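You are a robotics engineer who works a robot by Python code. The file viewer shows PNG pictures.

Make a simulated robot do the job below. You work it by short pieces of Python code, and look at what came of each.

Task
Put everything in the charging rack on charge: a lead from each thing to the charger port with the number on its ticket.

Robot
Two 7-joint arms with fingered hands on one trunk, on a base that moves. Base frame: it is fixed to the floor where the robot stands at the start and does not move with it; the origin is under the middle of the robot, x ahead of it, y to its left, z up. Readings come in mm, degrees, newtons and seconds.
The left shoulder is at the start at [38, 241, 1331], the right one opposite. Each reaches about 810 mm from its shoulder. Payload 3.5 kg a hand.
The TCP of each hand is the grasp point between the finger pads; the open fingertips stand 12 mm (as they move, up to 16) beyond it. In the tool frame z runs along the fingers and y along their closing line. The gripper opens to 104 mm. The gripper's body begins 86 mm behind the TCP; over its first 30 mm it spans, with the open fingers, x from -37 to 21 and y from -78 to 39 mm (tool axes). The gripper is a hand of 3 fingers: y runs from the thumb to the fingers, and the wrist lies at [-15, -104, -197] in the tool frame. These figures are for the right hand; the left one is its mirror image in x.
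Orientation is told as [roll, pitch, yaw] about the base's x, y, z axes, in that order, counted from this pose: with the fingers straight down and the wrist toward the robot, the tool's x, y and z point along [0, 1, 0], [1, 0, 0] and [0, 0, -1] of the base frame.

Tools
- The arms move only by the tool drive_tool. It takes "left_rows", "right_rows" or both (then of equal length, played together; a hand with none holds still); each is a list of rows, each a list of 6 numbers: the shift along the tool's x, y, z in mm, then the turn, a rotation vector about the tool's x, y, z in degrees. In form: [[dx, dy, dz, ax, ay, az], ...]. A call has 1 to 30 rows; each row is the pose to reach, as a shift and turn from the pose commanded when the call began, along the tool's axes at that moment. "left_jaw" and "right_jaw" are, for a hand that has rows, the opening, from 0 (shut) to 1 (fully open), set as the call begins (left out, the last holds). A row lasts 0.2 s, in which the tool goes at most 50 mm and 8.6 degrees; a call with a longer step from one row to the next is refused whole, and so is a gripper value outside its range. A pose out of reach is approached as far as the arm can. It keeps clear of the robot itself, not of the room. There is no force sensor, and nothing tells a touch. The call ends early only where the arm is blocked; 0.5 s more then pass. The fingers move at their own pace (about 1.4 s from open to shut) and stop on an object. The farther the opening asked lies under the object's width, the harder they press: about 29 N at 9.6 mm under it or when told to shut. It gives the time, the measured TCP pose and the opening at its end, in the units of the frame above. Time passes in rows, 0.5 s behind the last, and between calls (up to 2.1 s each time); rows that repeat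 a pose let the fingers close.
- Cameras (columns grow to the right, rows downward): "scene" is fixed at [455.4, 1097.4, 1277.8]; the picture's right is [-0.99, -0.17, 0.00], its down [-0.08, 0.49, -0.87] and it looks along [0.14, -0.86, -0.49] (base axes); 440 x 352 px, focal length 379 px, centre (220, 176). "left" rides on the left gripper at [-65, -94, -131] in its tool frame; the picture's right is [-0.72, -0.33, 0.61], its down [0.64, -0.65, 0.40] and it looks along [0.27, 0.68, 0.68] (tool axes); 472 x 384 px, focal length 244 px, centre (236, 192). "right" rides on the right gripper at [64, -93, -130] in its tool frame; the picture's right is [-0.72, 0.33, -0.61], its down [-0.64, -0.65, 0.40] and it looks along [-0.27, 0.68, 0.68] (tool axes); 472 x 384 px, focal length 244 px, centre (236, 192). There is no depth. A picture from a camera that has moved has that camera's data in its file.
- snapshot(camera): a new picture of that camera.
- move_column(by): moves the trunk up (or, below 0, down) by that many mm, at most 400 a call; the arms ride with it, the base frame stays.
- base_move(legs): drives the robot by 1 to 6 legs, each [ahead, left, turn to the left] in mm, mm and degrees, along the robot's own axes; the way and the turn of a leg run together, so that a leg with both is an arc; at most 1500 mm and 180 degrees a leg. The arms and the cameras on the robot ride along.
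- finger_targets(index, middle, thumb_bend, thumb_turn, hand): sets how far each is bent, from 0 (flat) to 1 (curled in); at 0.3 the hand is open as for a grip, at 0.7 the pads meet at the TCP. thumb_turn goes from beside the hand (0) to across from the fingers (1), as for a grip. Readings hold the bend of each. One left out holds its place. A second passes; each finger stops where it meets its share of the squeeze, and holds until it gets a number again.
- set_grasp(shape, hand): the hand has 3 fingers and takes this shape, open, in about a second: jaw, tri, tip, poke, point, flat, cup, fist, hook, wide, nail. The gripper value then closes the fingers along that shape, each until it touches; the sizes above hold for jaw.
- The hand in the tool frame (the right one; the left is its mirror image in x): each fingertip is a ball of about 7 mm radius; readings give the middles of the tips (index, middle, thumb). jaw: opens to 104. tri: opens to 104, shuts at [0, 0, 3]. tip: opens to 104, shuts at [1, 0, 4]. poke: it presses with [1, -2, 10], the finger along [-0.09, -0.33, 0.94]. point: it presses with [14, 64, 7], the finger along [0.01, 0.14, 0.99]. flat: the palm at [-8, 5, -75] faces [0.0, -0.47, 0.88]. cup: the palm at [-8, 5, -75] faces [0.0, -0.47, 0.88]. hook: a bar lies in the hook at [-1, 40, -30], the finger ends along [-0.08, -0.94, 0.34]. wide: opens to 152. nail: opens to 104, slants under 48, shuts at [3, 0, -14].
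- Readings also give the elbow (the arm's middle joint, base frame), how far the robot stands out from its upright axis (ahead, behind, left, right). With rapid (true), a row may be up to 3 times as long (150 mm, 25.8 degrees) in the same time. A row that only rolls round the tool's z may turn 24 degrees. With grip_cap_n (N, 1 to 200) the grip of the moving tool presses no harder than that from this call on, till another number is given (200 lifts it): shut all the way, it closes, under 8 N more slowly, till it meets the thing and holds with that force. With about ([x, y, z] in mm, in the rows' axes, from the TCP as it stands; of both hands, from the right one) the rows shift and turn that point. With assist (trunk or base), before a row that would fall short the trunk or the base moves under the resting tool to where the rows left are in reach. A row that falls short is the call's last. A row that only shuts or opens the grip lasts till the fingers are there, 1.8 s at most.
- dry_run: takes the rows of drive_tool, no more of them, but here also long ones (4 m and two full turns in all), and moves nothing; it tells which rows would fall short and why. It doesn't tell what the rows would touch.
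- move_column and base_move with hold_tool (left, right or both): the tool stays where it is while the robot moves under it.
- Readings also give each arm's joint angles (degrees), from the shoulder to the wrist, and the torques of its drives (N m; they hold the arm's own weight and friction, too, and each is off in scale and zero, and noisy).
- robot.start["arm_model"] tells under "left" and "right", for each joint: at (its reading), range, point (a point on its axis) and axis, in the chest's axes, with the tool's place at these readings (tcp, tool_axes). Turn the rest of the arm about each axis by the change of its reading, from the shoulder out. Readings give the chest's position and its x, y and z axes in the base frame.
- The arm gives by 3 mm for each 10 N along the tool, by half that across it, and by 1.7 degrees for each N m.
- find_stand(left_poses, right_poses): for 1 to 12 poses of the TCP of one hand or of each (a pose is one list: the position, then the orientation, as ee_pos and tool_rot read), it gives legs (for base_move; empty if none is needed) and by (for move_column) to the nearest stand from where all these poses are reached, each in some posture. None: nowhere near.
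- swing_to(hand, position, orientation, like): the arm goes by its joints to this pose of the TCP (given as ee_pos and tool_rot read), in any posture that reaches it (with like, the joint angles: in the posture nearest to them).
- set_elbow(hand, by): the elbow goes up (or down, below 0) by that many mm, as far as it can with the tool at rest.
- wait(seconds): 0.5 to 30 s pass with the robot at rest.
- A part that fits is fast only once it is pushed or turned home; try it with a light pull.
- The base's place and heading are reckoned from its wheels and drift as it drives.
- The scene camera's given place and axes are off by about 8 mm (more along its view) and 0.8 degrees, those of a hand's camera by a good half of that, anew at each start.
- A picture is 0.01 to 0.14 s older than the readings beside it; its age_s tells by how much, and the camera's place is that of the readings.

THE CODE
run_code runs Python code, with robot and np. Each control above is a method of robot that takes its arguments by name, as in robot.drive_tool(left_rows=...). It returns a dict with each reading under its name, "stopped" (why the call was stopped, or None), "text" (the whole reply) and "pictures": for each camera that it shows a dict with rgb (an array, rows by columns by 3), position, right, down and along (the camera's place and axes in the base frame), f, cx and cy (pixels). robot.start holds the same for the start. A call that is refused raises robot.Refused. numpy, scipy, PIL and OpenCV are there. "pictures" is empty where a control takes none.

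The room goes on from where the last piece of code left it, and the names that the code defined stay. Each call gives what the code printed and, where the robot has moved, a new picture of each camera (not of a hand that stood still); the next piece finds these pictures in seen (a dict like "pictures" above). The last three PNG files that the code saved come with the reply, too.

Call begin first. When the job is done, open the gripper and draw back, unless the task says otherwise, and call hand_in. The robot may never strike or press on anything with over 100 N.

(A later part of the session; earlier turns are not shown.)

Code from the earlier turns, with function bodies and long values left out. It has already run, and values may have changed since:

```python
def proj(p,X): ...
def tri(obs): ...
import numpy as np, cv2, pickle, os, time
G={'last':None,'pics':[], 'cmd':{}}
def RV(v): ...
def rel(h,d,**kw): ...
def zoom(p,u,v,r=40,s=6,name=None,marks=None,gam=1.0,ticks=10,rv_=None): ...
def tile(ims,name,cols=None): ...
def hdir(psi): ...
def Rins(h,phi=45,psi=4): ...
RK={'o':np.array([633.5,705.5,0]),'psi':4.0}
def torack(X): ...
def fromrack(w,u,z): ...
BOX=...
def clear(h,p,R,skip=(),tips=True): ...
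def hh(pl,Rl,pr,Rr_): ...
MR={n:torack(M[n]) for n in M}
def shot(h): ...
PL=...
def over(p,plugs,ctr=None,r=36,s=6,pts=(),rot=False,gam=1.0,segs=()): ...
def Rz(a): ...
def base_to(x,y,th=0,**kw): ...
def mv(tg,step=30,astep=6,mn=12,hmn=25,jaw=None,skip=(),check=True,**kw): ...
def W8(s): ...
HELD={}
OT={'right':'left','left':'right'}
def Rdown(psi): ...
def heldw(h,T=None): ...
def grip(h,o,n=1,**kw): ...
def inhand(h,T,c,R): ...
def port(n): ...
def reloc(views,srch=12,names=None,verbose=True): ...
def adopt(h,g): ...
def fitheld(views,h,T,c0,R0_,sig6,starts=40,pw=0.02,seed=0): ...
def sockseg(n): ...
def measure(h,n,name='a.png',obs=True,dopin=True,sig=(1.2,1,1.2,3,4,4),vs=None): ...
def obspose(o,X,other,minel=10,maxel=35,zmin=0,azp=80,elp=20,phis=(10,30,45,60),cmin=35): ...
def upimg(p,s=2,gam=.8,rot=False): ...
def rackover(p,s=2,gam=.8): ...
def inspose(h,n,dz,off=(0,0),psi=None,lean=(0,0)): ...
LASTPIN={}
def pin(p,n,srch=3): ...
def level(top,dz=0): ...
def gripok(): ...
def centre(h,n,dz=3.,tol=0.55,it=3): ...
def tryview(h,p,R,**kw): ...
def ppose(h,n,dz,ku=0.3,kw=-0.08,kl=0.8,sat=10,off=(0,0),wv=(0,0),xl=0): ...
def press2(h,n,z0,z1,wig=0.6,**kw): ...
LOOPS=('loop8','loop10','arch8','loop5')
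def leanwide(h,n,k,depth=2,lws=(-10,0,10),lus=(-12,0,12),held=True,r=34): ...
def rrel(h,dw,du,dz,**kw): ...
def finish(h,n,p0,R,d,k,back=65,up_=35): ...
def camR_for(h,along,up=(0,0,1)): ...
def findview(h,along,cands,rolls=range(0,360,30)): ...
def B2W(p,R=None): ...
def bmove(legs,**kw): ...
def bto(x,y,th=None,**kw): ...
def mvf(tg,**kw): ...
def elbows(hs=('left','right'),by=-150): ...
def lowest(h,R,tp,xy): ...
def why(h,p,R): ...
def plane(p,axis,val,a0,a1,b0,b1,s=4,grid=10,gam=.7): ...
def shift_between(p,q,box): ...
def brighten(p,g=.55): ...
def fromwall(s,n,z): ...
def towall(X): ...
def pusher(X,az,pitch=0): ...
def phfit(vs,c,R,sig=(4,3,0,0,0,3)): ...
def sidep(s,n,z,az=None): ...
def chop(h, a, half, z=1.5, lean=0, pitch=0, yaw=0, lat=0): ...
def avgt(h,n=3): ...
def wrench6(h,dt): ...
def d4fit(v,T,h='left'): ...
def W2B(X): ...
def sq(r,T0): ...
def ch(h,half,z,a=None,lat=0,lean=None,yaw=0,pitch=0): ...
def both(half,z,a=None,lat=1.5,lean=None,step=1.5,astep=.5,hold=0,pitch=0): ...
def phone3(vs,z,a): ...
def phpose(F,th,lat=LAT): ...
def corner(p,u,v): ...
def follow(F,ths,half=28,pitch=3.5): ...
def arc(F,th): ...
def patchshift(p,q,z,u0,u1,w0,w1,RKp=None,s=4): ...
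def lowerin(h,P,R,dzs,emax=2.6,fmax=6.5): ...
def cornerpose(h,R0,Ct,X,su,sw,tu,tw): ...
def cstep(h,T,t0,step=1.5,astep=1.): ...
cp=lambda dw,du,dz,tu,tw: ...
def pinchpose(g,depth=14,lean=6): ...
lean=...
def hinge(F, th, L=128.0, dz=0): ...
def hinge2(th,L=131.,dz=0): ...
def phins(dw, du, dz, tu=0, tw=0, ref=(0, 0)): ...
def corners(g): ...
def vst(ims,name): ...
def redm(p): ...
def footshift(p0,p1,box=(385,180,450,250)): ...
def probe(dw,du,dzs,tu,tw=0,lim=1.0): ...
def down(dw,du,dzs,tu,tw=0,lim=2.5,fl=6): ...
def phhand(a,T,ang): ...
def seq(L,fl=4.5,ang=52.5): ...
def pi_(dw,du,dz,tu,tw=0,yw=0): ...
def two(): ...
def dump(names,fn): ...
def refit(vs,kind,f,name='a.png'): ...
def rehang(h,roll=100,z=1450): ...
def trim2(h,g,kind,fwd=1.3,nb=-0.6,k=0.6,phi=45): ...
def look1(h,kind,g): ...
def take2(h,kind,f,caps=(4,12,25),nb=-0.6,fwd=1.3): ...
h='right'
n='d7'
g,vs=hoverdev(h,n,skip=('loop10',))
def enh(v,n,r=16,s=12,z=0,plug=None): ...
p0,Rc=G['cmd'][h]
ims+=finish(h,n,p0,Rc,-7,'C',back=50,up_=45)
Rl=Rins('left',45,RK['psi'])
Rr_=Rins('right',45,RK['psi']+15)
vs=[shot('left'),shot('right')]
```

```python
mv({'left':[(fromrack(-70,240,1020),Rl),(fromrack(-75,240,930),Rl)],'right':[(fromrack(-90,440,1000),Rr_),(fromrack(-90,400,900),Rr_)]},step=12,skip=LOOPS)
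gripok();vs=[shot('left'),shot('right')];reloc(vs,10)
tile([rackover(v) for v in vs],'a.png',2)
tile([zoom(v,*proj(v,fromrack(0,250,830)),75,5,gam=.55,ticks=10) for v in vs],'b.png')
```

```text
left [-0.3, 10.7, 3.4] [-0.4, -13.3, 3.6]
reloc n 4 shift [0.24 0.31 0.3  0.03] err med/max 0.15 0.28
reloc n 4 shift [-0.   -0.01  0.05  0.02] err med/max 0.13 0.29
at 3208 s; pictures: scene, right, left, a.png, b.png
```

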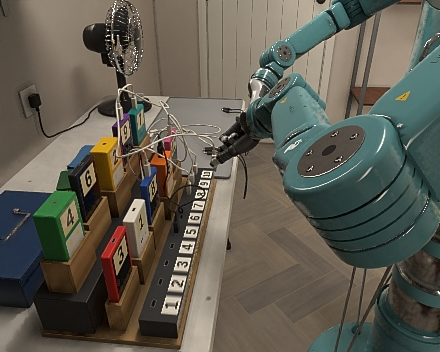

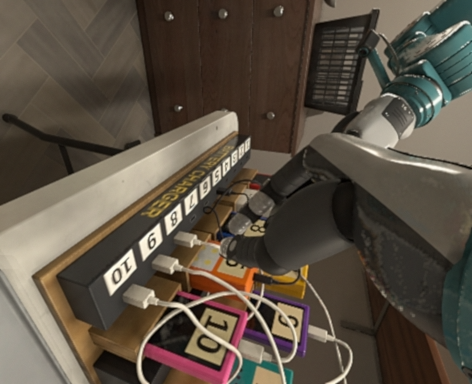

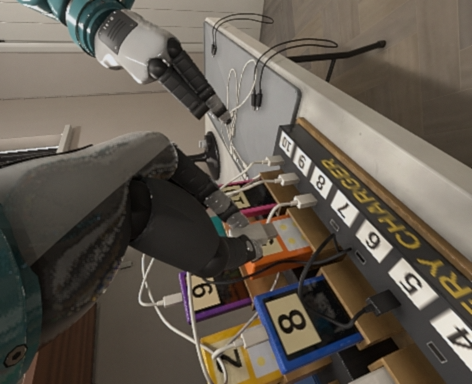

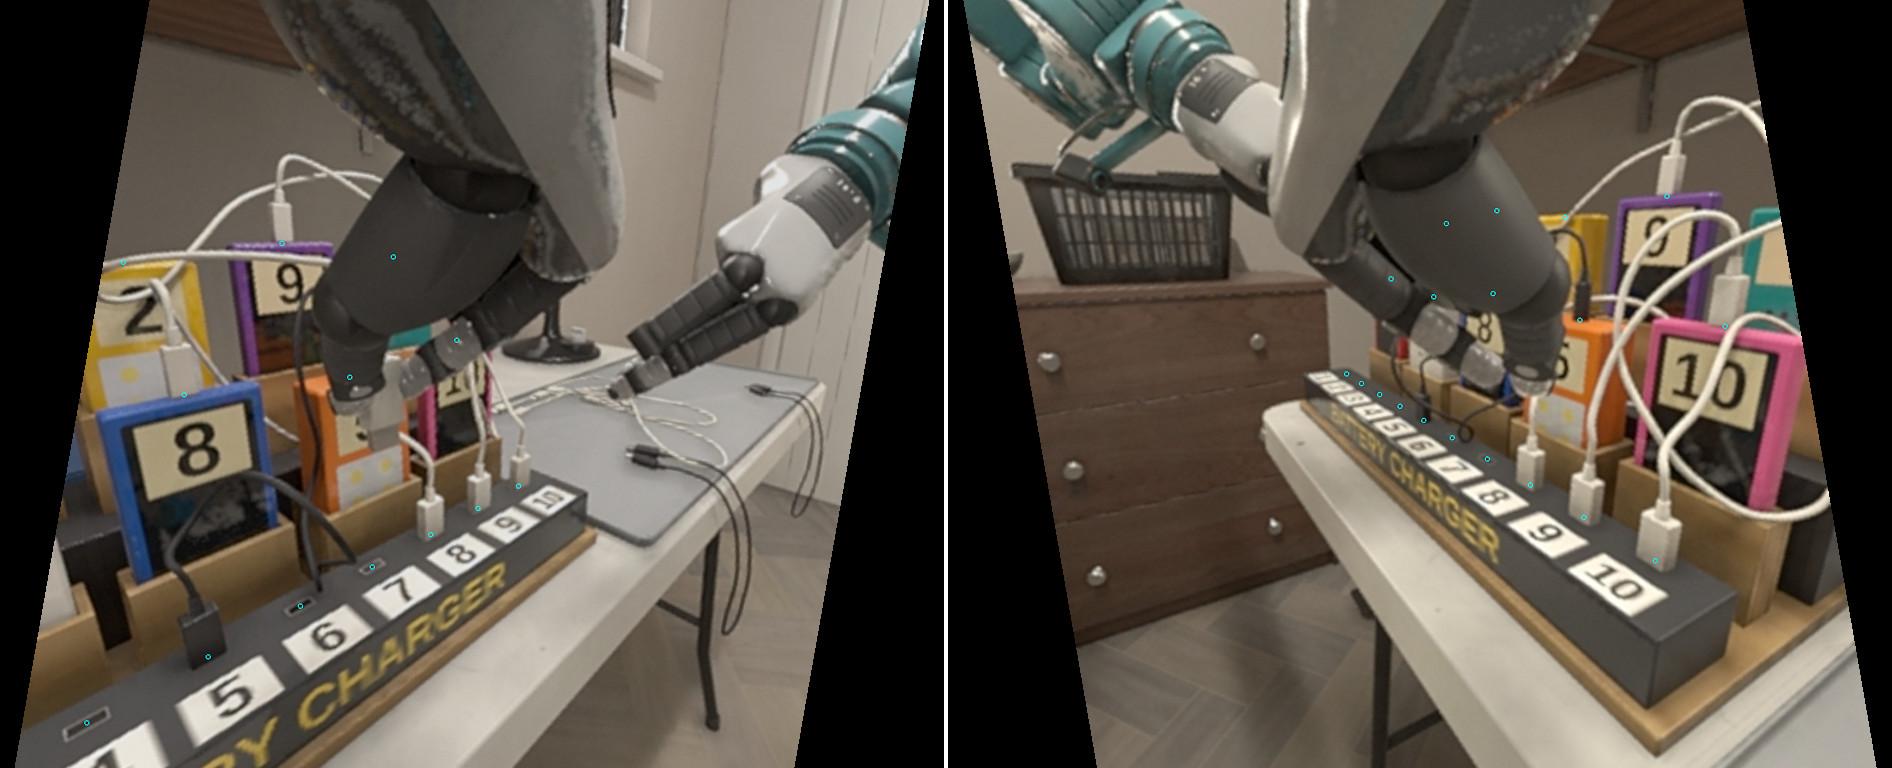

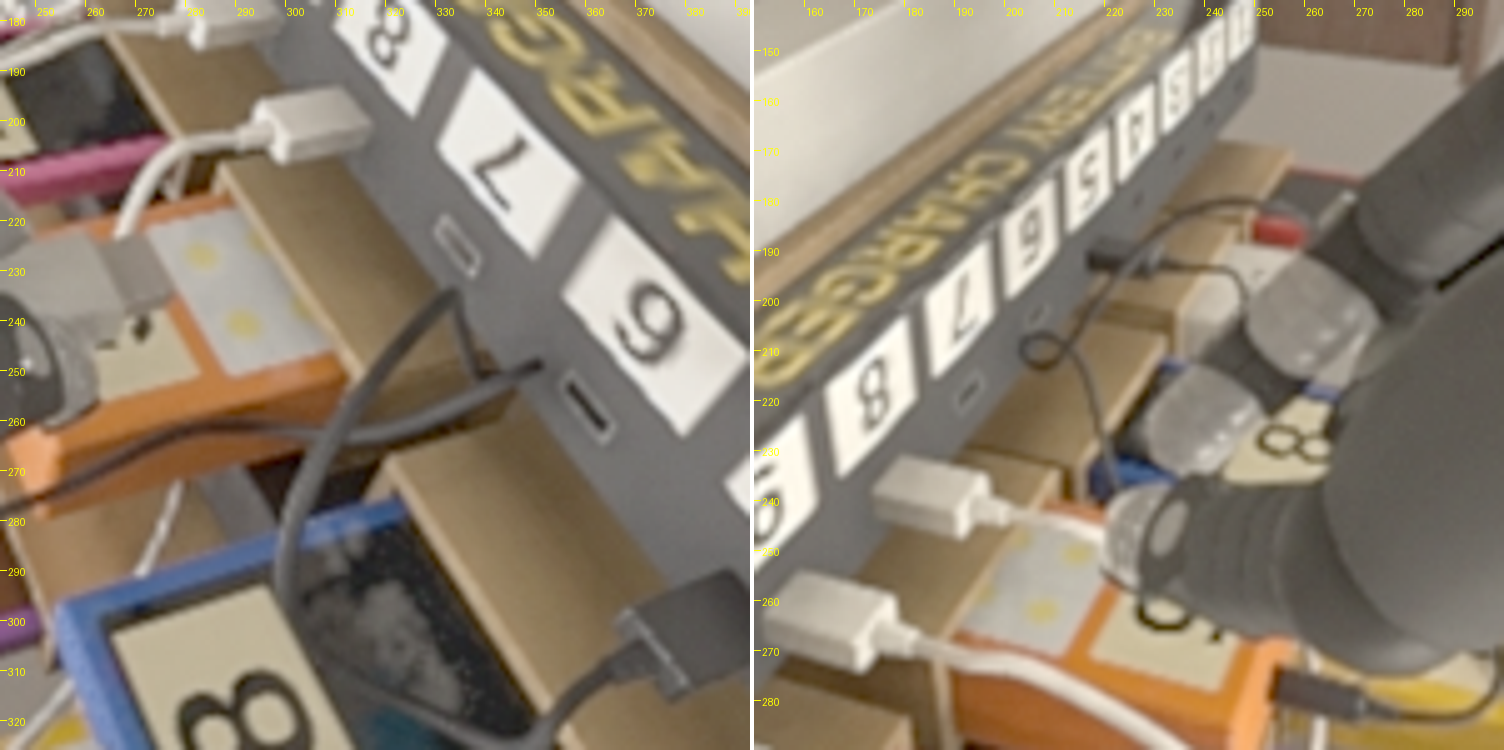

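```python
def curve3(pa,A,pb,B,n=8):
    """A, B: polylines (px) of one cord in two views; returns rack points"""
    from scipy.interpolate import interp1d
    def dens(P,m):
        P=np.array(P,float);t=np.r_[0,np.cumsum(np.linalg.norm(np.diff(P,axis=0),axis=1))];return interp1d(t,P,axis=0)(np.linspace(0,t[-1],m))
    Bd=dens(B,120)
    for a in A:
        r=[tri([(pa,*a),(pb,*b)]) for b in Bd];e=np.array([max(x[1]) for x in r]);ii=[i for i in range(len(e)) if e[i]<1.2 and e[i]<=e[max(i-1,0)] and e[i]<=e[min(i+1,len(e)-1)]]
        print(a,[torack(r[i][0]).round().tolist() for i in ii])
curve3(vs[0],[(299,292),(303,272),(311,255),(322,243),(334,234),(338,250),(351,249),(335,255),(315,262),(285,261)],vs[1],[(260,183),(245,180),(232,185),(222,195),(214,207),(209,213),(204,211),(204,207),(209,206),(215,212),(219,224),(222,237)])
```

```text
(299, 292) []
(303, 272) []
(311, 255) [[-49.0, 223.0, 872.0], [23.0, 259.0, 826.0]]
(322, 243) [[-53.0, 229.0, 859.0], [1.0, 258.0, 820.0]]
(334, 234) [[-46.0, 238.0, 837.0], [-41.0, 241.0, 833.0], [-32.0, 246.0, 826.0], [-29.0, 248.0, 823.0], [-6.0, 261.0, 804.0], [-13.0, 257.0, 810.0]]
(338, 250) [[-45.0, 223.0, 844.0], [5.0, 247.0, 803.0], [-0.0, 245.0, 808.0]]
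(351, 249) [[2.0, 243.0, 791.0], [-1.0, 241.0, 794.0]]
(335, 255) [[-47.0, 218.0, 851.0], [6.0, 243.0, 811.0]]
(315, 262) [[-46.0, 218.0, 871.0], [29.0, 252.0, 823.0]]
(285, 261) []
at 3208 s; pictures: none, as the robot has not moved
```

```python
h='left';n='p7';o='right';LASTPIN.clear();ps=inspose(h,n,4);w=hdir(RK['psi']);uu=-hdir(RK['psi']+90)
ob=obspose(o,port(n),ps,minel=18,maxel=42,azp=55,elp=26,cmin=22)
mv({h:[(ps[0]-45*w+14*uu+[0,0,110],ps[1]),(ps[0]-8*w+12*uu+[0,0,60],ps[1]),(ps[0]+10*uu+[0,0,20],ps[1])],o:[(ob[0]-40*w+[0,0,20],ob[1]),ob]},step=10,mn=0,skip=LOOPS)
mv({h:inspose(h,n,11)},step=4,check=False);W8(.5)
g,vs=measure(h,n,sig=(.8,.7,.8,2,2,2));print(inhand(h,vs[0]['T'],g[0],g[1]));gripok()
```

```text
obs [627.61 348.81 925.31] el,az,D,clr,hh,los,phi,dps [25, 51, 320, 25, 54, 12, 30, 0]
Traceback (most recent call last):
  File "code430", line 3, in <module>
    mv({h:[(ps[0]-45*w+14*uu+[0,0,110],ps[1]),(ps[0]-8*w+12*uu+[0,0,60],ps[1]),(ps[0]+10*uu+[0,0,20],ps[1])],o:[(ob[0]-40*w+[0,0,20],ob[1]),ob]},step=10,mn=0,skip=LOOPS)
    ~~^^^^^^^^^^^^^^^^^^^^^^^^^^^^^^^^^^^^^^^^^^^^^^^^^^^^^^^^^^^^^^^^^^^^^^^^^^^^^^^^^^^^^^^^^^^^^^^^^^^^^^^^^^^^^^^^^^^^^^^^^^^^^^^^^^^^^^^^^^^^^^^^^^^^^^^^^^^^^^^^^^^
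Exception: hands 21
at 3208 s; pictures: none, as the robot has not moved
```

```python
ob=(ob[0]+18*uu,ob[1])
mv({o:[(ob[0]-40*w+[0,0,10],ob[1]),ob]},step=12,mn=0,skip=LOOPS)
mv({h:[(ps[0]-45*w+10*uu+[0,0,100],ps[1]),(ps[0]-8*w+11*uu+[0,0,55],ps[1]),(ps[0]+10*uu+[0,0,20],ps[1])]},step=8,mn=0,skip=LOOPS,hmn=20)
mv({h:inspose(h,n,11)},step=4,check=False);W8(.5)
g,vs=measure(h,n,sig=(.8,.7,.8,2,2,2));print(inhand(h,vs[0]['T'],g[0],g[1]));gripok()
```

```text
p7 tip(w,u,z) [-0.97  0.71 11.32] pred [ 0.   0.5 11.2] lean(w,u) -2.4 0.8 yaw -0.2 sc 1.98 pins [[0.3, 0.3, 0.2], [-0.1, -0.3, -0.6]]
{'fwd': 2.1, 'y': -0.5, 'n': 1.2, 'phi': 44.8, 'skew': 0.2, 'roll': 1.5}
left [-0.3, 10.7, 3.4] [-0.1, -12.4, 3.1]
at 3216 s; pictures: scene, right, left, a.png
```

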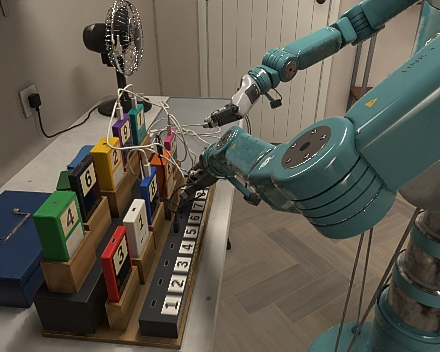

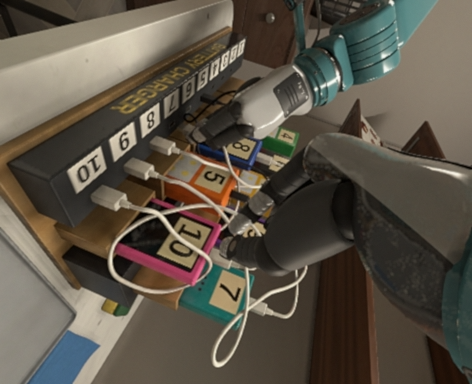

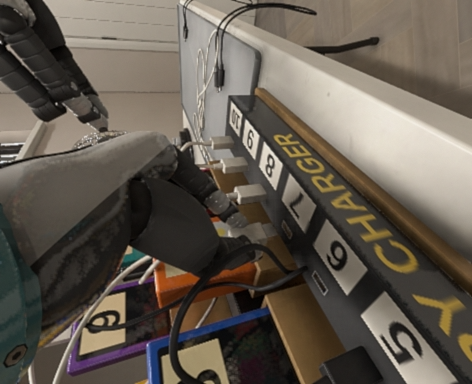

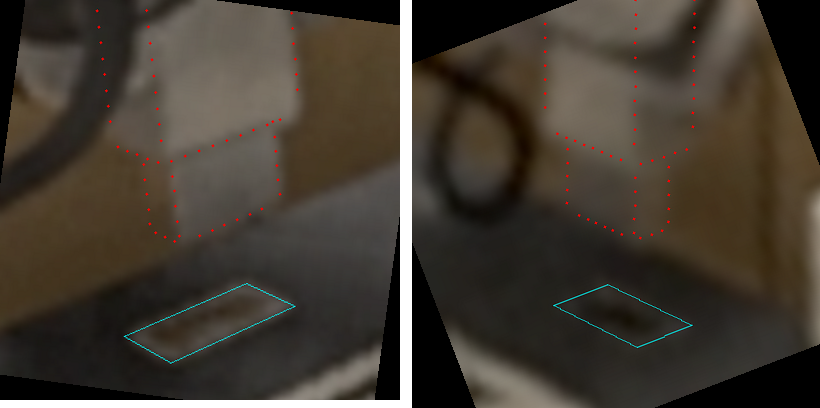

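```python
adopt(h,g);ok=centre(h,n);print(ok);gripok()
if ok:
    press2(h,n,1.5,-7,kl=0.8,kw=0.05);e,c,ims=lean(h,n,4);tile(ims,'a.png')
```

```text
no pin in left
p7 tip(w,u,z) [ 1.23 -0.04  2.85] pred [0.1 0.3 2.8] lean(w,u) 0.9 -0.7 yaw -0.1 sc 2.16 pins [[0.3, 0.3, 0.2], [1.6, -1.2, -0.8]]
no pin in left
no pin in right
p7 tip(w,u,z) [ 2.33 -2.03  4.17] pred [ 0.2 -0.1  3.4] lean(w,u) 2.2 -2.8 yaw -0.9 sc 1.96 pins [[0.3, 0.3, 0.2], [1.6, -1.2, -0.8]]
no pin in left
no pin in right
p7 tip(w,u,z) [ 0.56 -0.64  4.2 ] pred [0.1 0.3 3.2] lean(w,u) 0.1 -1.6 yaw -0.8 sc 1.86 pins [[0.3, 0.3, 0.2], [1.6, -1.2, -0.8]]
True
left [-2.3, 11.0, 4.7] [3.7, -12.3, 3.0]
Traceback (most recent call last):
  File "code432", line 1, in <module>
    adopt(h,g);ok=centre(h,n);print(ok);gripok()
                                        ~~~~~~^^
Exception: grip doubtful left
at 3220 s; pictures: scene, left, b.png
```

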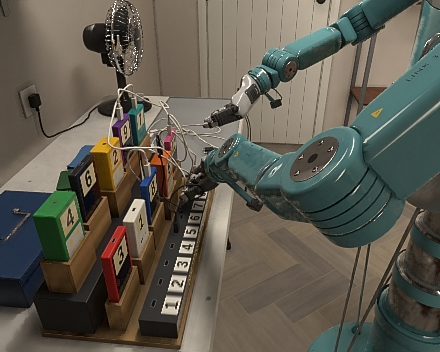

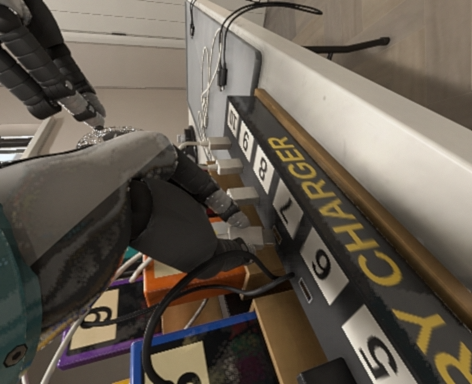

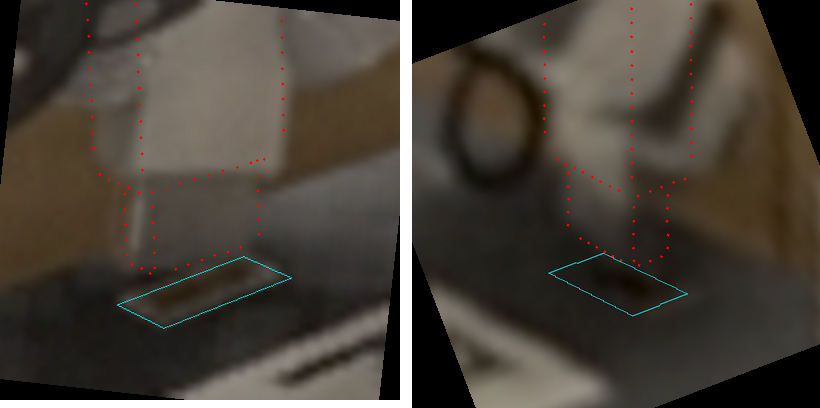

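```python
vs=[pin(shot(q),n) for q in (h,o)];T=vs[0]['T'];k,c,R=heldw(h,T);res=[]
for rl in (-30,-15,0,15,30):
    for sk in (-10,0,10):
        res.append(fitheld(vs,h,T,c,R@RV([rl,0,sk]),(1.2,1,1,6,4,4),12))
g=max(res,key=lambda g:g[2]);Lc=21.35;Rr=Rz(-RK['psi'])@g[1];a=Rr[:,0];wd=Rr[:,1]*np.sign(Rr[1,1])
print('tip',(torack(g[0]+Lc*g[1][:,0])-MR[n]).round(1),'lean(w,u) %.1f %.1f yaw %.1f'%(np.degrees(a[0]),-np.degrees(a[1]),np.degrees(-wd[0])),g[2],inhand(h,T,g[0],g[1]),G['last']['left_fingertips'])
tile([over(v,[('A',g[0],g[1])],port(n)+[0,0,22],r=r,s=s,rot=True,gam=.55,segs=sockseg(n)) for v,r,s in zip(vs,(50,30),(6,10))],'a.png')
```

```text
no pin in left
no pin in right
tip [-0.1 -3.2  4.6] lean(w,u) 0.1 -10.0 yaw -15.6 2.16 {'fwd': 0.6, 'y': -0.9, 'n': 2.2, 'phi': 47.3, 'skew': -12.5, 'roll': -14.9} [[-2.3, 11.0, 4.7], [8.8, -2.3, -59.1], [3.7, -12.3, 3.0]]
at 3220 s; pictures: a.png
```

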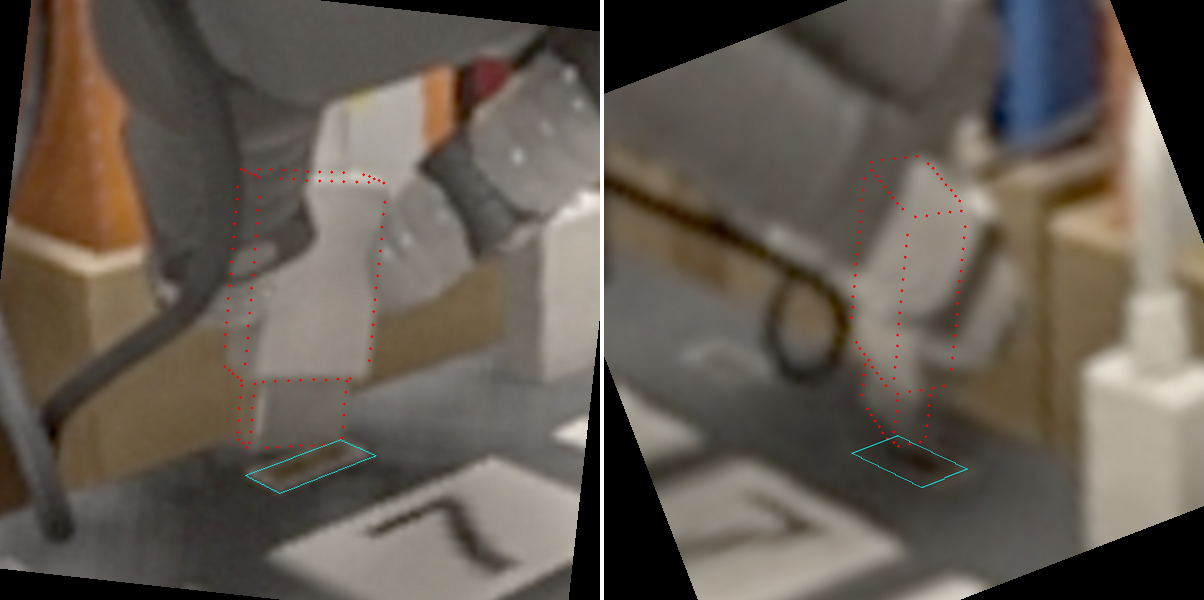

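```python
adopt(h,g);print(clear(h,*inspose(h,n,3),skip=LOOPS),hh(*inspose(h,n,3),*G['cmd'][o]))
mv({h:inspose(h,n,4)},step=3,astep=3,check=False)
g,vs=measure(h,n,sig=(.8,.8,.8,3,3,3));print(inhand(h,vs[0]['T'],g[0],g[1]),G['last']['left_fingertips'])
```

```text
(16.1, 'charger', 11) 67.83985745773182
no pin in left
p7 tip(w,u,z) [ 0.9  -1.38  3.82] pred [-0.2 -0.1  3.8] lean(w,u) 0.5 -3.3 yaw 0.8 sc 2.01 pins [[0.3, 0.3, 0.2], [0.6, -0.8, -0.9]]
{'fwd': 0.6, 'y': -0.5, 'n': 3.1, 'phi': 48.6, 'skew': -15.5, 'roll': -14.4} [[-2.3, 11.0, 4.7], [8.8, -2.3, -59.1], [4.6, -11.1, 2.0]]
at 3222 s; pictures: scene, left, a.png
```

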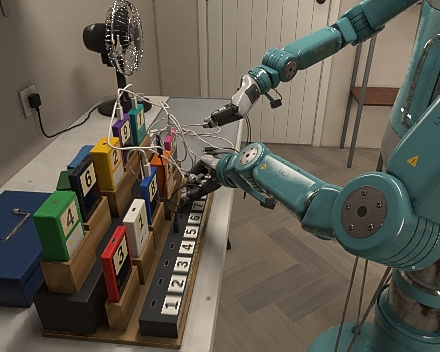

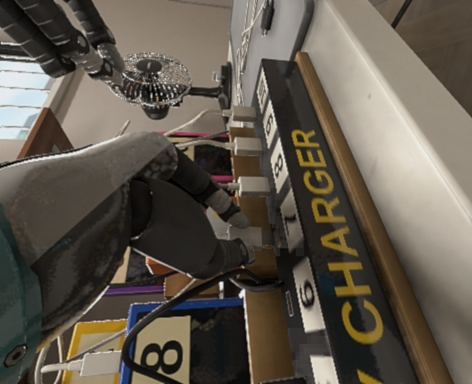

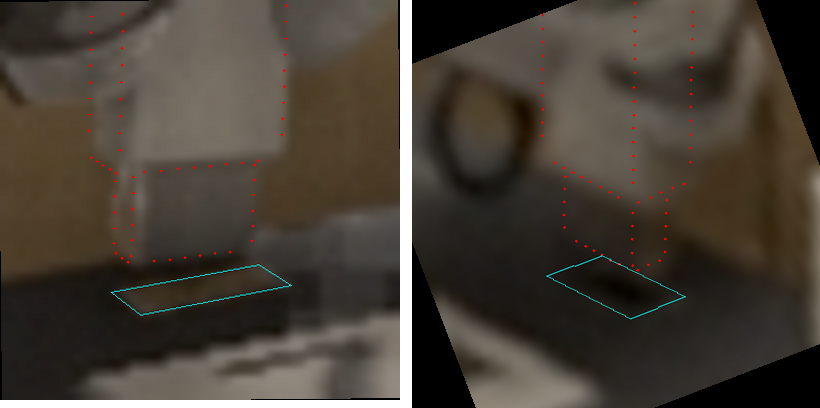

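```python
adopt(h,g);press2(h,n,1.5,-5.5,kl=0.2,kw=0.0,ku=0.15);e,c,ims=lean(h,n,3);tile(ims,'a.png')
```

```text
dz -5.5 err [ 1.2 -2.3  1.8] F [ 1. -2.  5.]
no pin in left
no pin in right
tip [-0.7  0.7 -3.6] ctr [-0.1  0.  17.7] lean(w,u) -1.7 1.8 1.87 [[-2.3, 11.0, 4.7], [8.2, -10.1, 2.0]]
at 3226 s; pictures: scene, left, a.png
```

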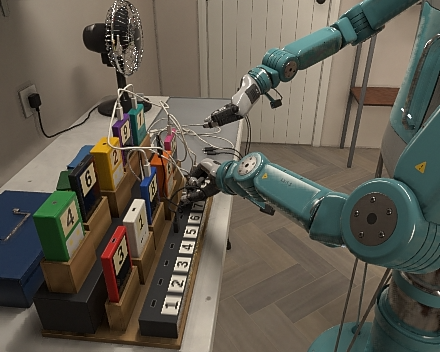

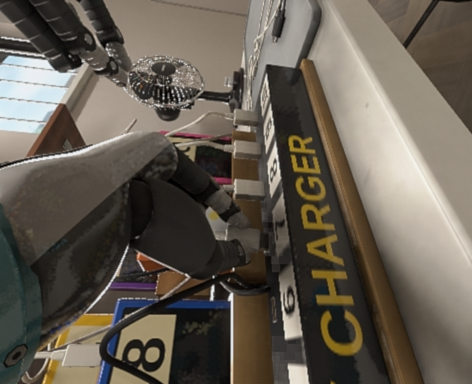

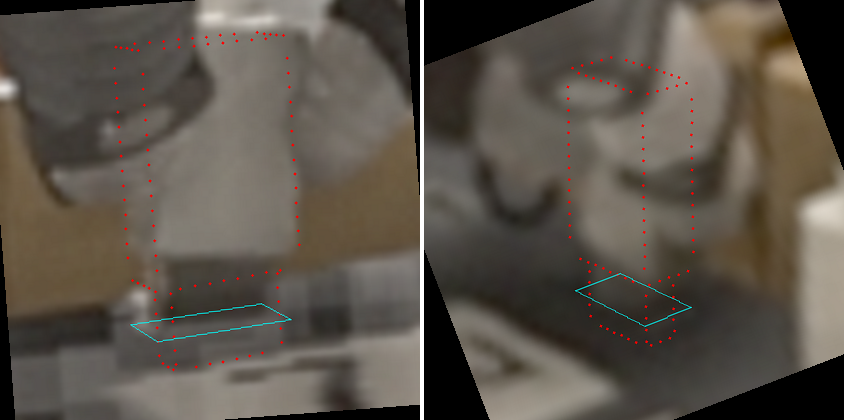

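```python
def wide(h,n,depths=(0,2,4),yaws=(-25,-12,0,12,25),r=(36,22)):
    vs=[pin(shot(q),n) for q in (h,OT[h])];T=vs[0]['T'];k=HELD[h][0];Lc=PL[k]['L']/2+PL[k]['tl'];res=[]
    for d in depths:
        for yw in yaws:
            res.append(fitheld(vs,h,T,port(n)+[0,0,Lc-d],Rdown(RK['psi']+yw),(1.2,1,1,6,5,5),10))
    g=max(res,key=lambda g:g[2]);Rr=Rz(-RK['psi'])@g[1];a=Rr[:,0];wd=Rr[:,1]*np.sign(Rr[1,1])
    print('tip',(torack(g[0]+Lc*g[1][:,0])-MR[n]).round(1),'lean(w,u) %.1f %.1f yaw %.1f'%(np.degrees(a[0]),-np.degrees(a[1]),np.degrees(-wd[0])),g[2],inhand(h,T,g[0],g[1]),G['last'][h+'_fingertips'][0::2])
    tile([over(v,[(k,g[0],g[1])],port(n)+[0,0,16],r=r_,s=s,rot=True,gam=.55,segs=sockseg(n)) for v,r_,s in zip(vs,r,(8,13))],'a.png');return g
g=wide(h,n);print({k:v for k,v in G['last'].items() if 'left' in k})
```

```text
no pin in left
no pin in right
tip [-1.5 -0.9 -2. ] lean(w,u) -3.2 -3.9 yaw -16.1 1.88 {'fwd': -1.0, 'y': -1.3, 'n': 2.2, 'phi': 46.5, 'skew': -20.7, 'roll': -28.7} [[-2.3, 11.0, 4.7], [8.2, -10.1, 2.0]]
{'left_ee_pos': [636.8, 478.1, 811.0], 'left_tool_rot': [41.3, -16.6, -65.6], 'left_opening': 5.9, 'left_shape': 'tip', 'left_bend': [0.66, 1.0, 0.67, 1.0], 'left_fingertips': [[-2.3, 11.0, 4.7], [8.8, -2.3, -59.1], [8.2, -10.1, 2.0]], 'left_joint angles': [27.1, 17.4, -58.5, 79.9, -22.3, -21.9, 12.9], 'left_joint torques': [5.98, 0.61, 3.19, 1.82, 0.04, -0.23, 0.11], 'left_elbow': [282.2, 755.1, 1010.0], 'trunk travel left (down, up)': [-372.0, 382.0], "left joints allow a turn about the tool's z of": [60.0, -20.0], 'left hand out of reach, approached as far as the arm can': 'row 4 (row 4: the arm is stretched; short by 3.0 mm and 2.0 degrees)', 'the left hand was carried 22.0 mm aside': '', 'stopped in row 10 (left hand)': 'the arm was blocked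; the commanded pose is now the measured one'}
at 3226 s; pictures: a.png
```

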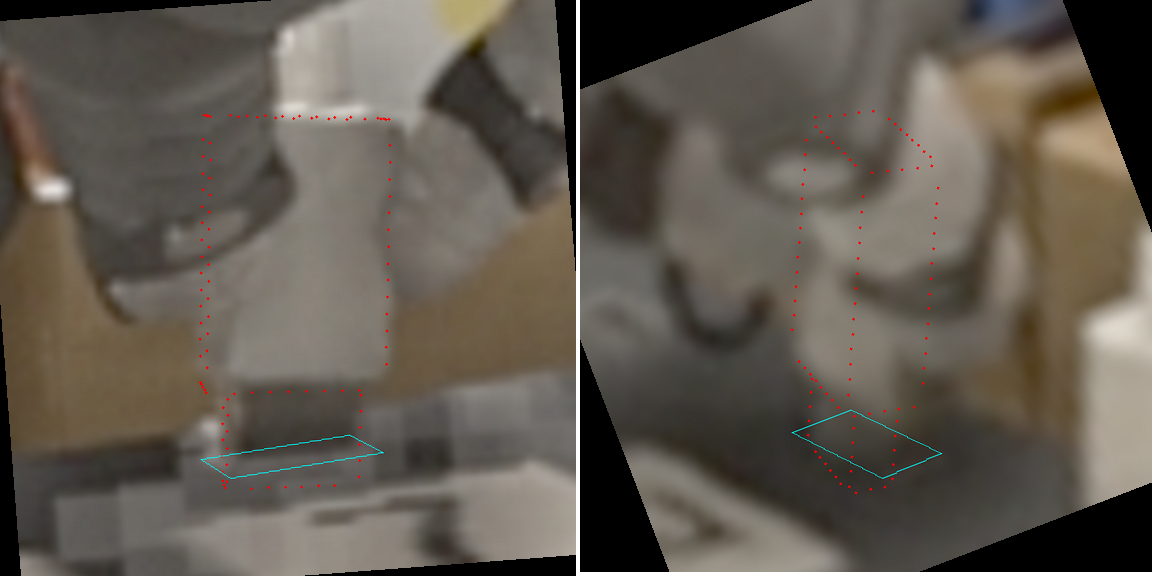

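```python
r=rel(h,[0,0,9],step=2);print(r['left_fingertips'][0::2]);r=W8(.5);print(r['left_fingertips'][0::2])
g=wide(h,n,depths=(-3,-5,-7))
```

```text
[[-2.3, 11.0, 4.7], [6.9, -10.7, 1.8]]
[[-2.3, 11.0, 4.7], [6.9, -10.7, 1.8]]
no pin in left
tip [ 2.5 -1.   3.3] lean(w,u) 3.8 -2.6 yaw 1.0 1.83 {'fwd': -0.3, 'y': -0.2, 'n': 3.9, 'phi': 53.2, 'skew': -17.5, 'roll': -14.9} [[-2.3, 11.0, 4.7], [6.9, -10.7, 1.8]]
at 3228 s; pictures: scene, left, a.png
```

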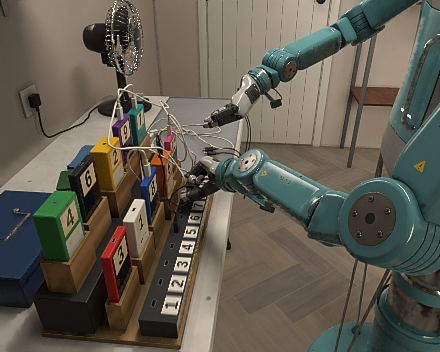

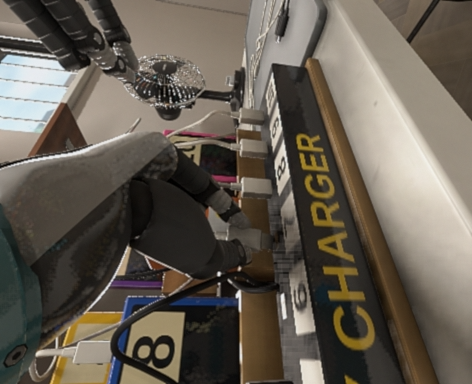

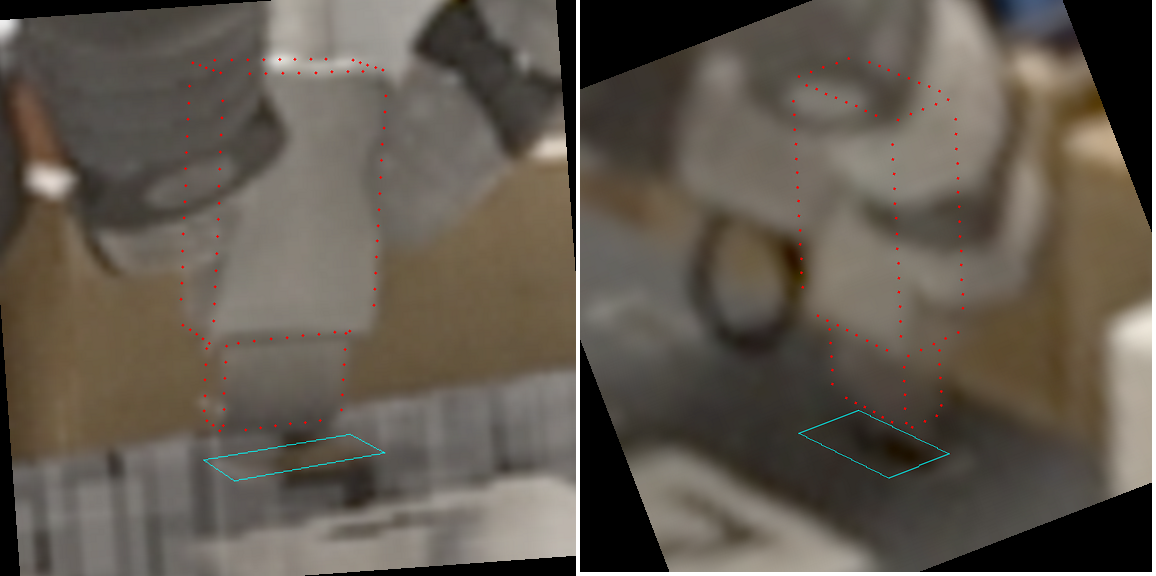

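```python
G['contact'][h]=False;Rl=Rins('left',45,RK['psi']-15);Rr_=Rins('right',45,RK['psi']+25)
p0,Rc=G['cmd'][h]
mv({h:[(p0+[0,0,45]-12*w,Rc),(fromrack(-45,250,920),Rl),(fromrack(-70,230,1000),Rl)],o:[(fromrack(-40,440,960),None),(fromrack(-70,420,1030),Rr_),(fromrack(-70,400,1070),Rr_)]},step=12,astep=4,skip=LOOPS,mn=0)
print(G['last']['left_fingertips']);vs=[shot('left'),shot('right')]
tile([upimg(v,2) for v in vs],'a.png',2)
```

```text
[[-2.3, 11.0, 4.7], [8.8, -2.3, -59.1], [8.3, -10.9, 2.6]]
at 3232 s; pictures: scene, right, left, a.png
```

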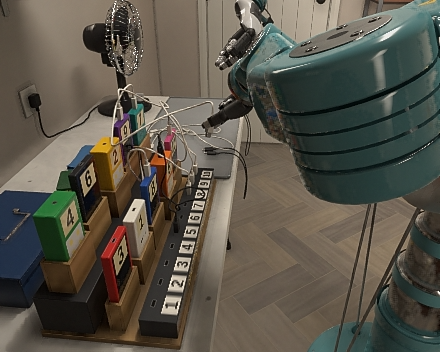

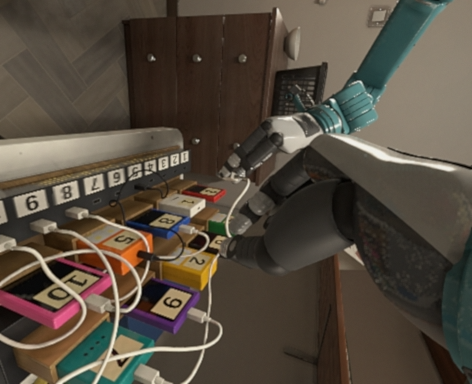

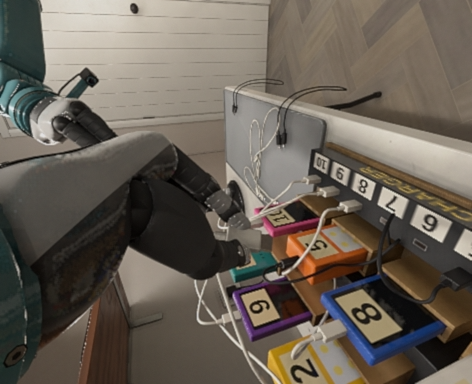

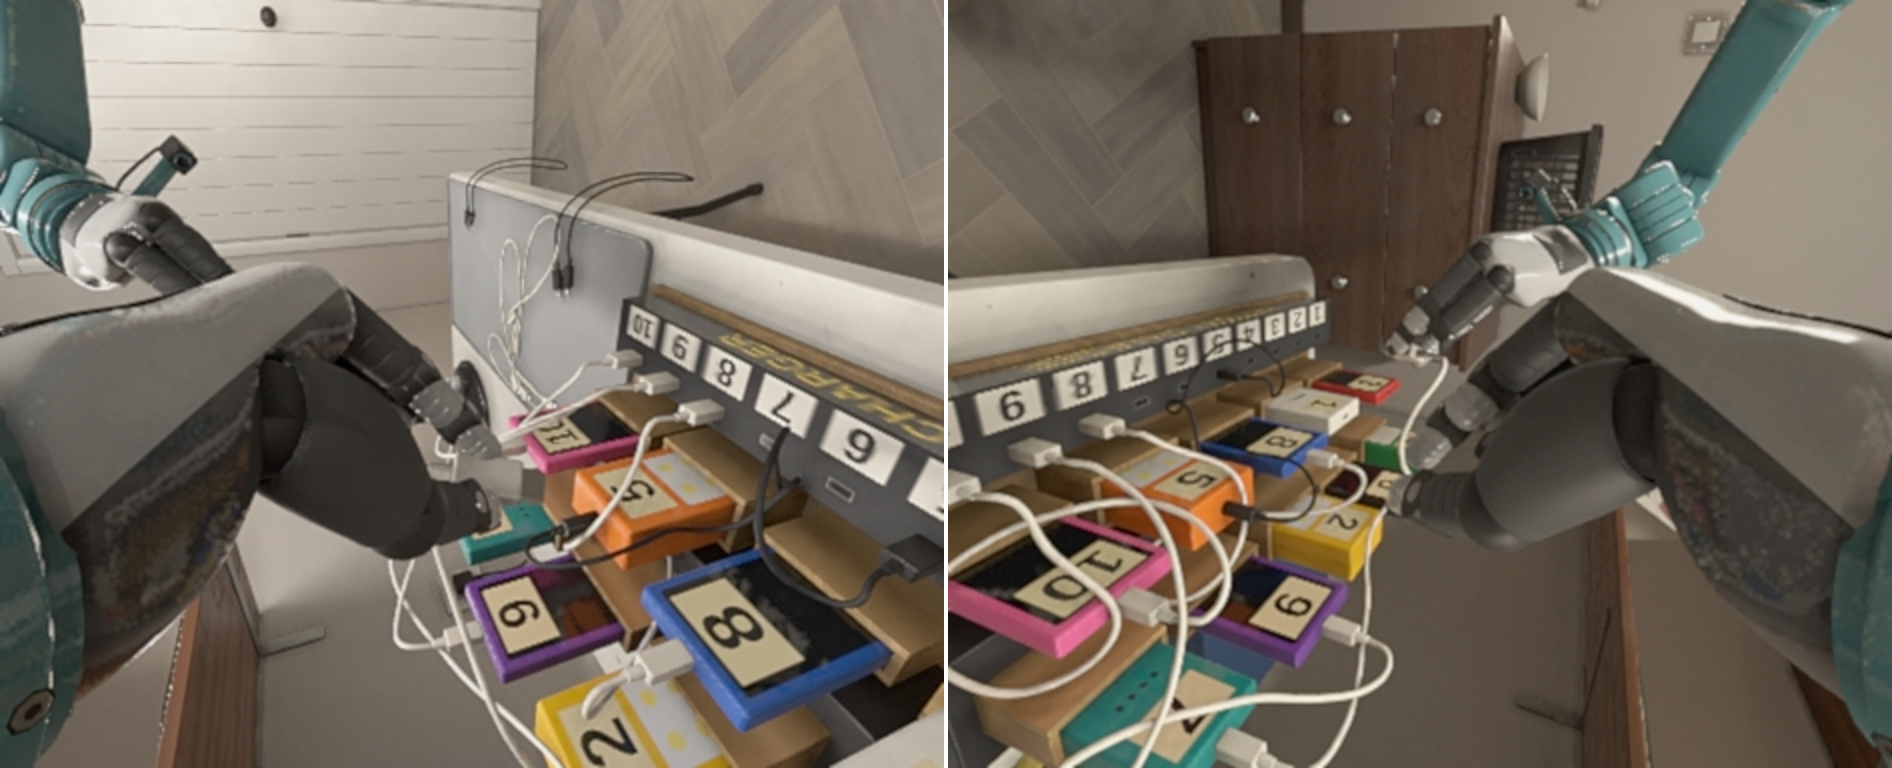

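```python
B=[(244,178),(249,183),(245,193),(235,205),(228,220),(228,232),(224,245),(218,256),(211,272),(209,295),(207,330),(201,360),(193,378)]
curve3(vs[0],[(219,277),(224,297),(231,320),(243,345),(260,367)],vs[1],B)
tile([zoom(vs[0],235,315,65,5,ticks=10),zoom(vs[1],228,230,65,5,ticks=10)],'a.png')
```

```text
(219, 277) [[-55.0, 212.0, 1023.0], [-32.0, 233.0, 1018.0], [-3.0, 259.0, 1012.0]]
(224, 297) [[-36.0, 211.0, 1020.0], [20.0, 254.0, 1010.0], [44.0, 273.0, 1005.0], [46.0, 274.0, 1004.0], [49.0, 277.0, 1004.0], [51.0, 279.0, 1003.0], [53.0, 280.0, 1003.0], [57.0, 283.0, 1002.0], [59.0, 285.0, 1002.0], [61.0, 286.0, 1001.0]]
(231, 320) [[94.0, 278.0, 996.0]]
(243, 345) [[119.0, 258.0, 988.0]]
(260, 367) [[66.0, 207.0, 990.0], [124.0, 232.0, 977.0]]
at 3232 s; pictures: a.png
```

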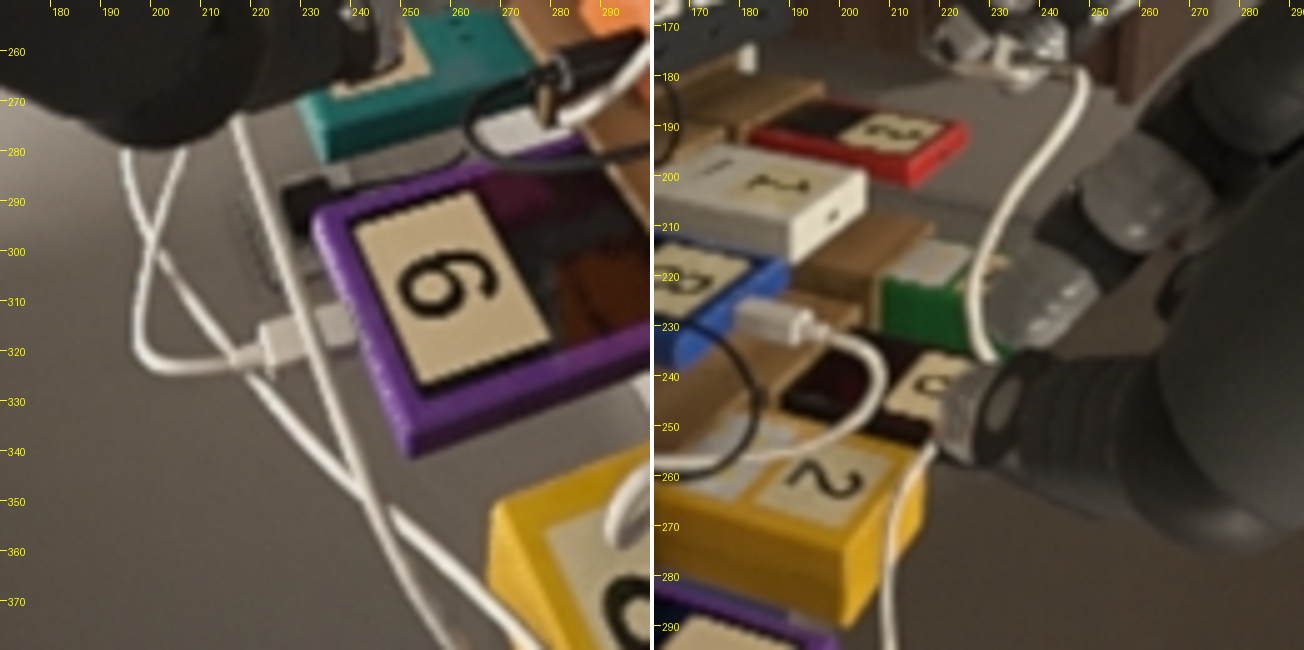

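```python
mv({o:(fromrack(-40,345,1130),Rins('right',30,RK['psi']+35))},step=15,skip=LOOPS);v3=shot(o);print(G['last']['left_fingertips'])
u_,v_=proj(v3,fromrack(-20,225,1015));tile([zoom(v3,u_,v_,65,6,ticks=10)],'a.png')
```

```text
[[-2.3, 11.0, 4.7], [8.8, -2.3, -59.1], [8.3, -10.9, 2.6]]
at 3234 s; pictures: scene, right, a.png
```

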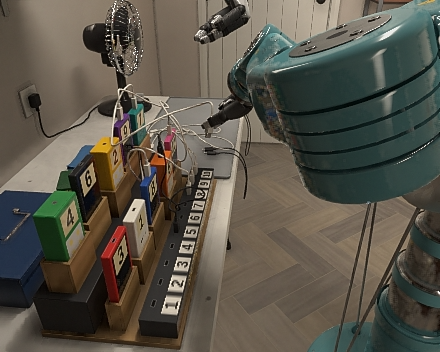

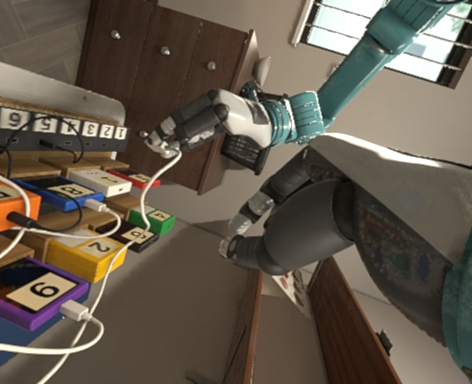

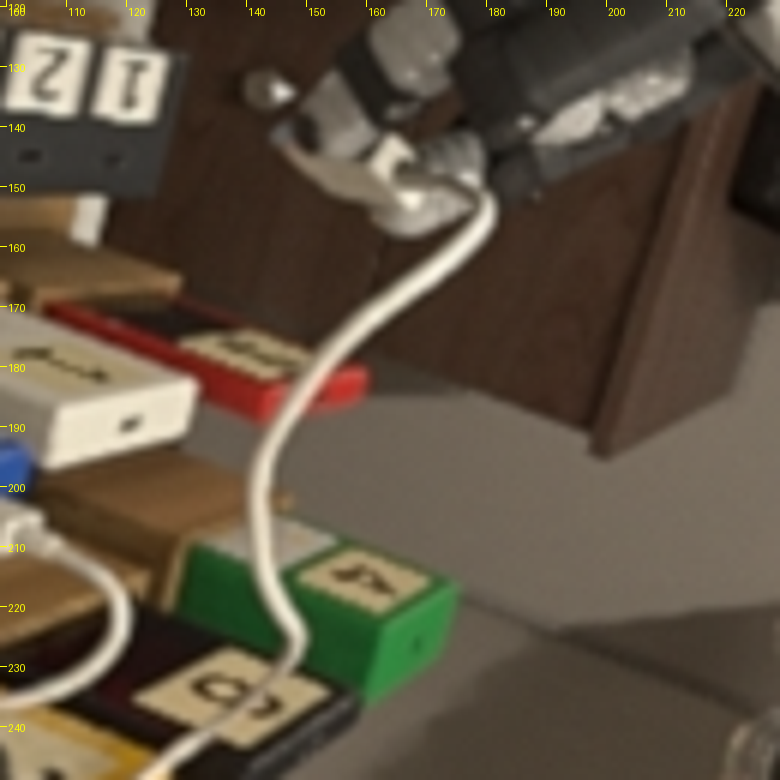

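```python
C3=[(170,148),(177,150),(180.5,154),(177,160),(168,167),(157,175),(149,184),(143.5,194),(142,204),(144,216),(148.5,225),(145,232),(135,241)]
B=[(243,178),(248,180),(248.5,184),(244,192),(236,202),(230,212),(227.5,222),(228,232),(231,237)]
curve3(v3,C3[2:10],vs[1],B)
print();curve3(vs[0],[(217.5,274),(224,297),(231,320),(243,348),(259,378)],v3,C3[:11])
```

```text
(180.5, 154) [[-65.0, 233.0, 1027.0], [-68.0, 251.0, 1034.0]]
(177, 160) [[-47.0, 169.0, 1001.0], [-60.0, 255.0, 1033.0]]
(168, 167) [[-51.0, 265.0, 1030.0]]
(157, 175) [[-41.0, 274.0, 1024.0]]
(149, 184) [[-29.0, 277.0, 1020.0]]
(143.5, 194) [[-18.0, 283.0, 1020.0]]
(142, 204) [[-7.0, 281.0, 1020.0]]
(144, 216) [[10.0, 270.0, 1021.0]]

(217.5, 274) [[-1.0, 265.0, 1012.0]]
(224, 297) [[16.0, 251.0, 1010.0]]
(231, 320) [[30.0, 236.0, 1009.0]]
(243, 348) [[44.0, 216.0, 1004.0]]
(259, 378) [[56.0, 195.0, 997.0]]
at 3234 s; pictures: none, as the robot has not moved
```

```python
Xc=fromrack(24,242,1009);Rc_=Rins('right',50,RK['psi']+48);pc=Xc+Rc_@np.array([0,0,3.])
print(hh(*G['cmd']['left'],pc,Rc_),clear('right',pc,Rc_,LOOPS),clear('right',pc,Rc_))
mv({o:[(pc+[0,0,75],Rc_),(pc+[0,0,35],Rc_)]},step=14,skip=LOOPS,jaw={o:0.35},hmn=15)
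mv({o:(pc,Rc_)},step=7,skip=LOOPS,hmn=15)
vs=[shot('left'),shot('right')];print(G['last']['left_fingertips'],G['last']['right_fingertips'])
tile([over(v,[],Xc,r=60,s=5,pts=[Xc],gam=.7) for v in vs],'a.png')
```

```text
35.07118284946578 (67.1, 'd8plug', 11) (24.8, 'arch8', 13)
[[-2.3, 11.0, 4.7], [8.8, -2.3, -59.1], [8.3, -10.9, 2.6]] [[0.5, 24.8, 3.8], [-8.9, -3.9, -46.5], [-1.8, -26.4, 3.3]]
at 3238 s; pictures: scene, right, a.png
```

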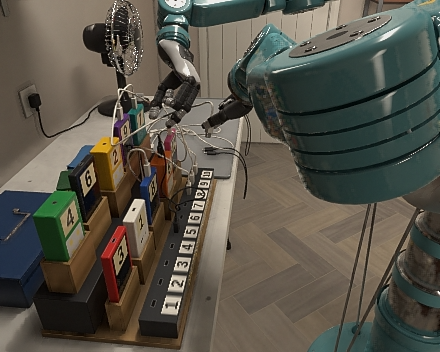

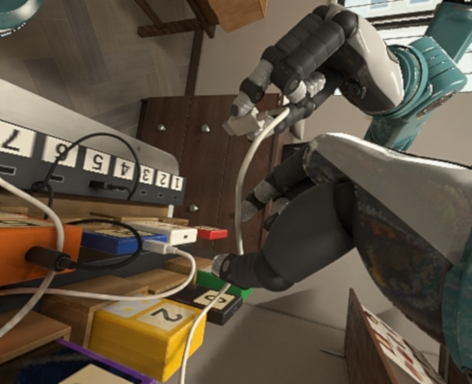

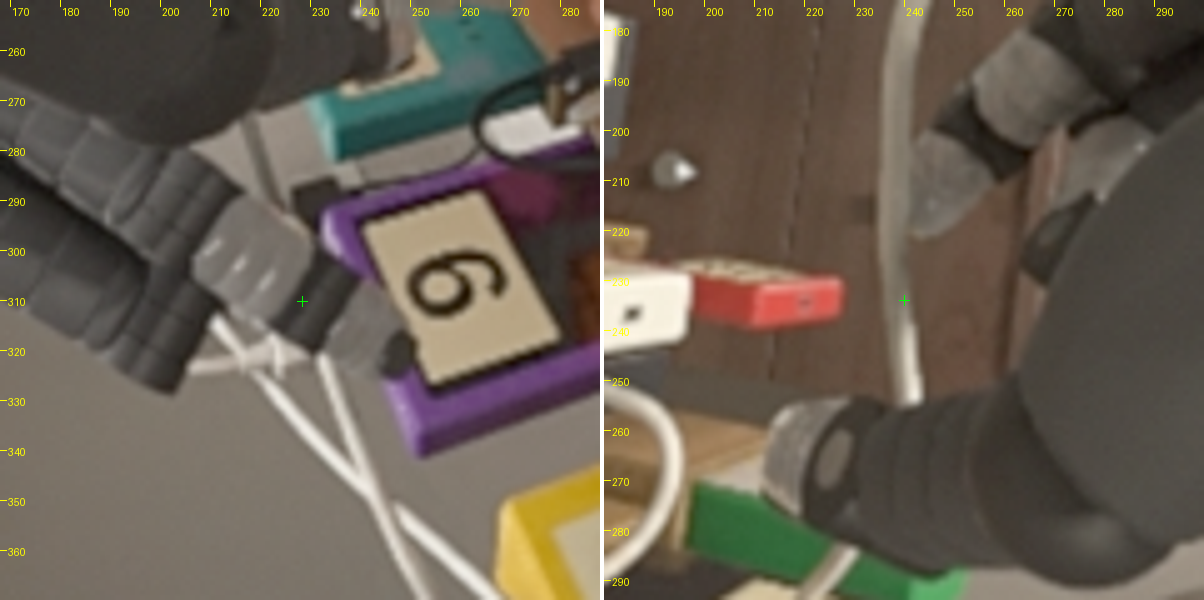

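```python
r=grip(o,0.0,grip_cap_n=20);print(r['right_opening'],r['right_fingertips'])
mv({o:(pc+[0,0,35]-10*hdir(RK['psi']+48),Rc_)},step=7,skip=LOOPS,hmn=10)
vs=[shot('left'),shot('right')];print(G['last']['left_fingertips'],G['last']['right_fingertips'])
tile([over(v,[],G['cmd'][o][0],r=60,s=5,gam=.7) for v in vs],'a.png')
```

```text
0.0 [[1.9, 3.8, 4.4], [-8.9, -3.9, -46.5], [0.5, -8.9, 4.0]]
[[-2.3, 11.0, 4.7], [8.8, -2.3, -59.1], [6.6, -11.3, 1.9]] [[1.7, 1.5, 3.2], [-8.3, -3.7, -57.8], [-0.4, -4.4, 3.8]]
at 3242 s; pictures: scene, right, a.png
```

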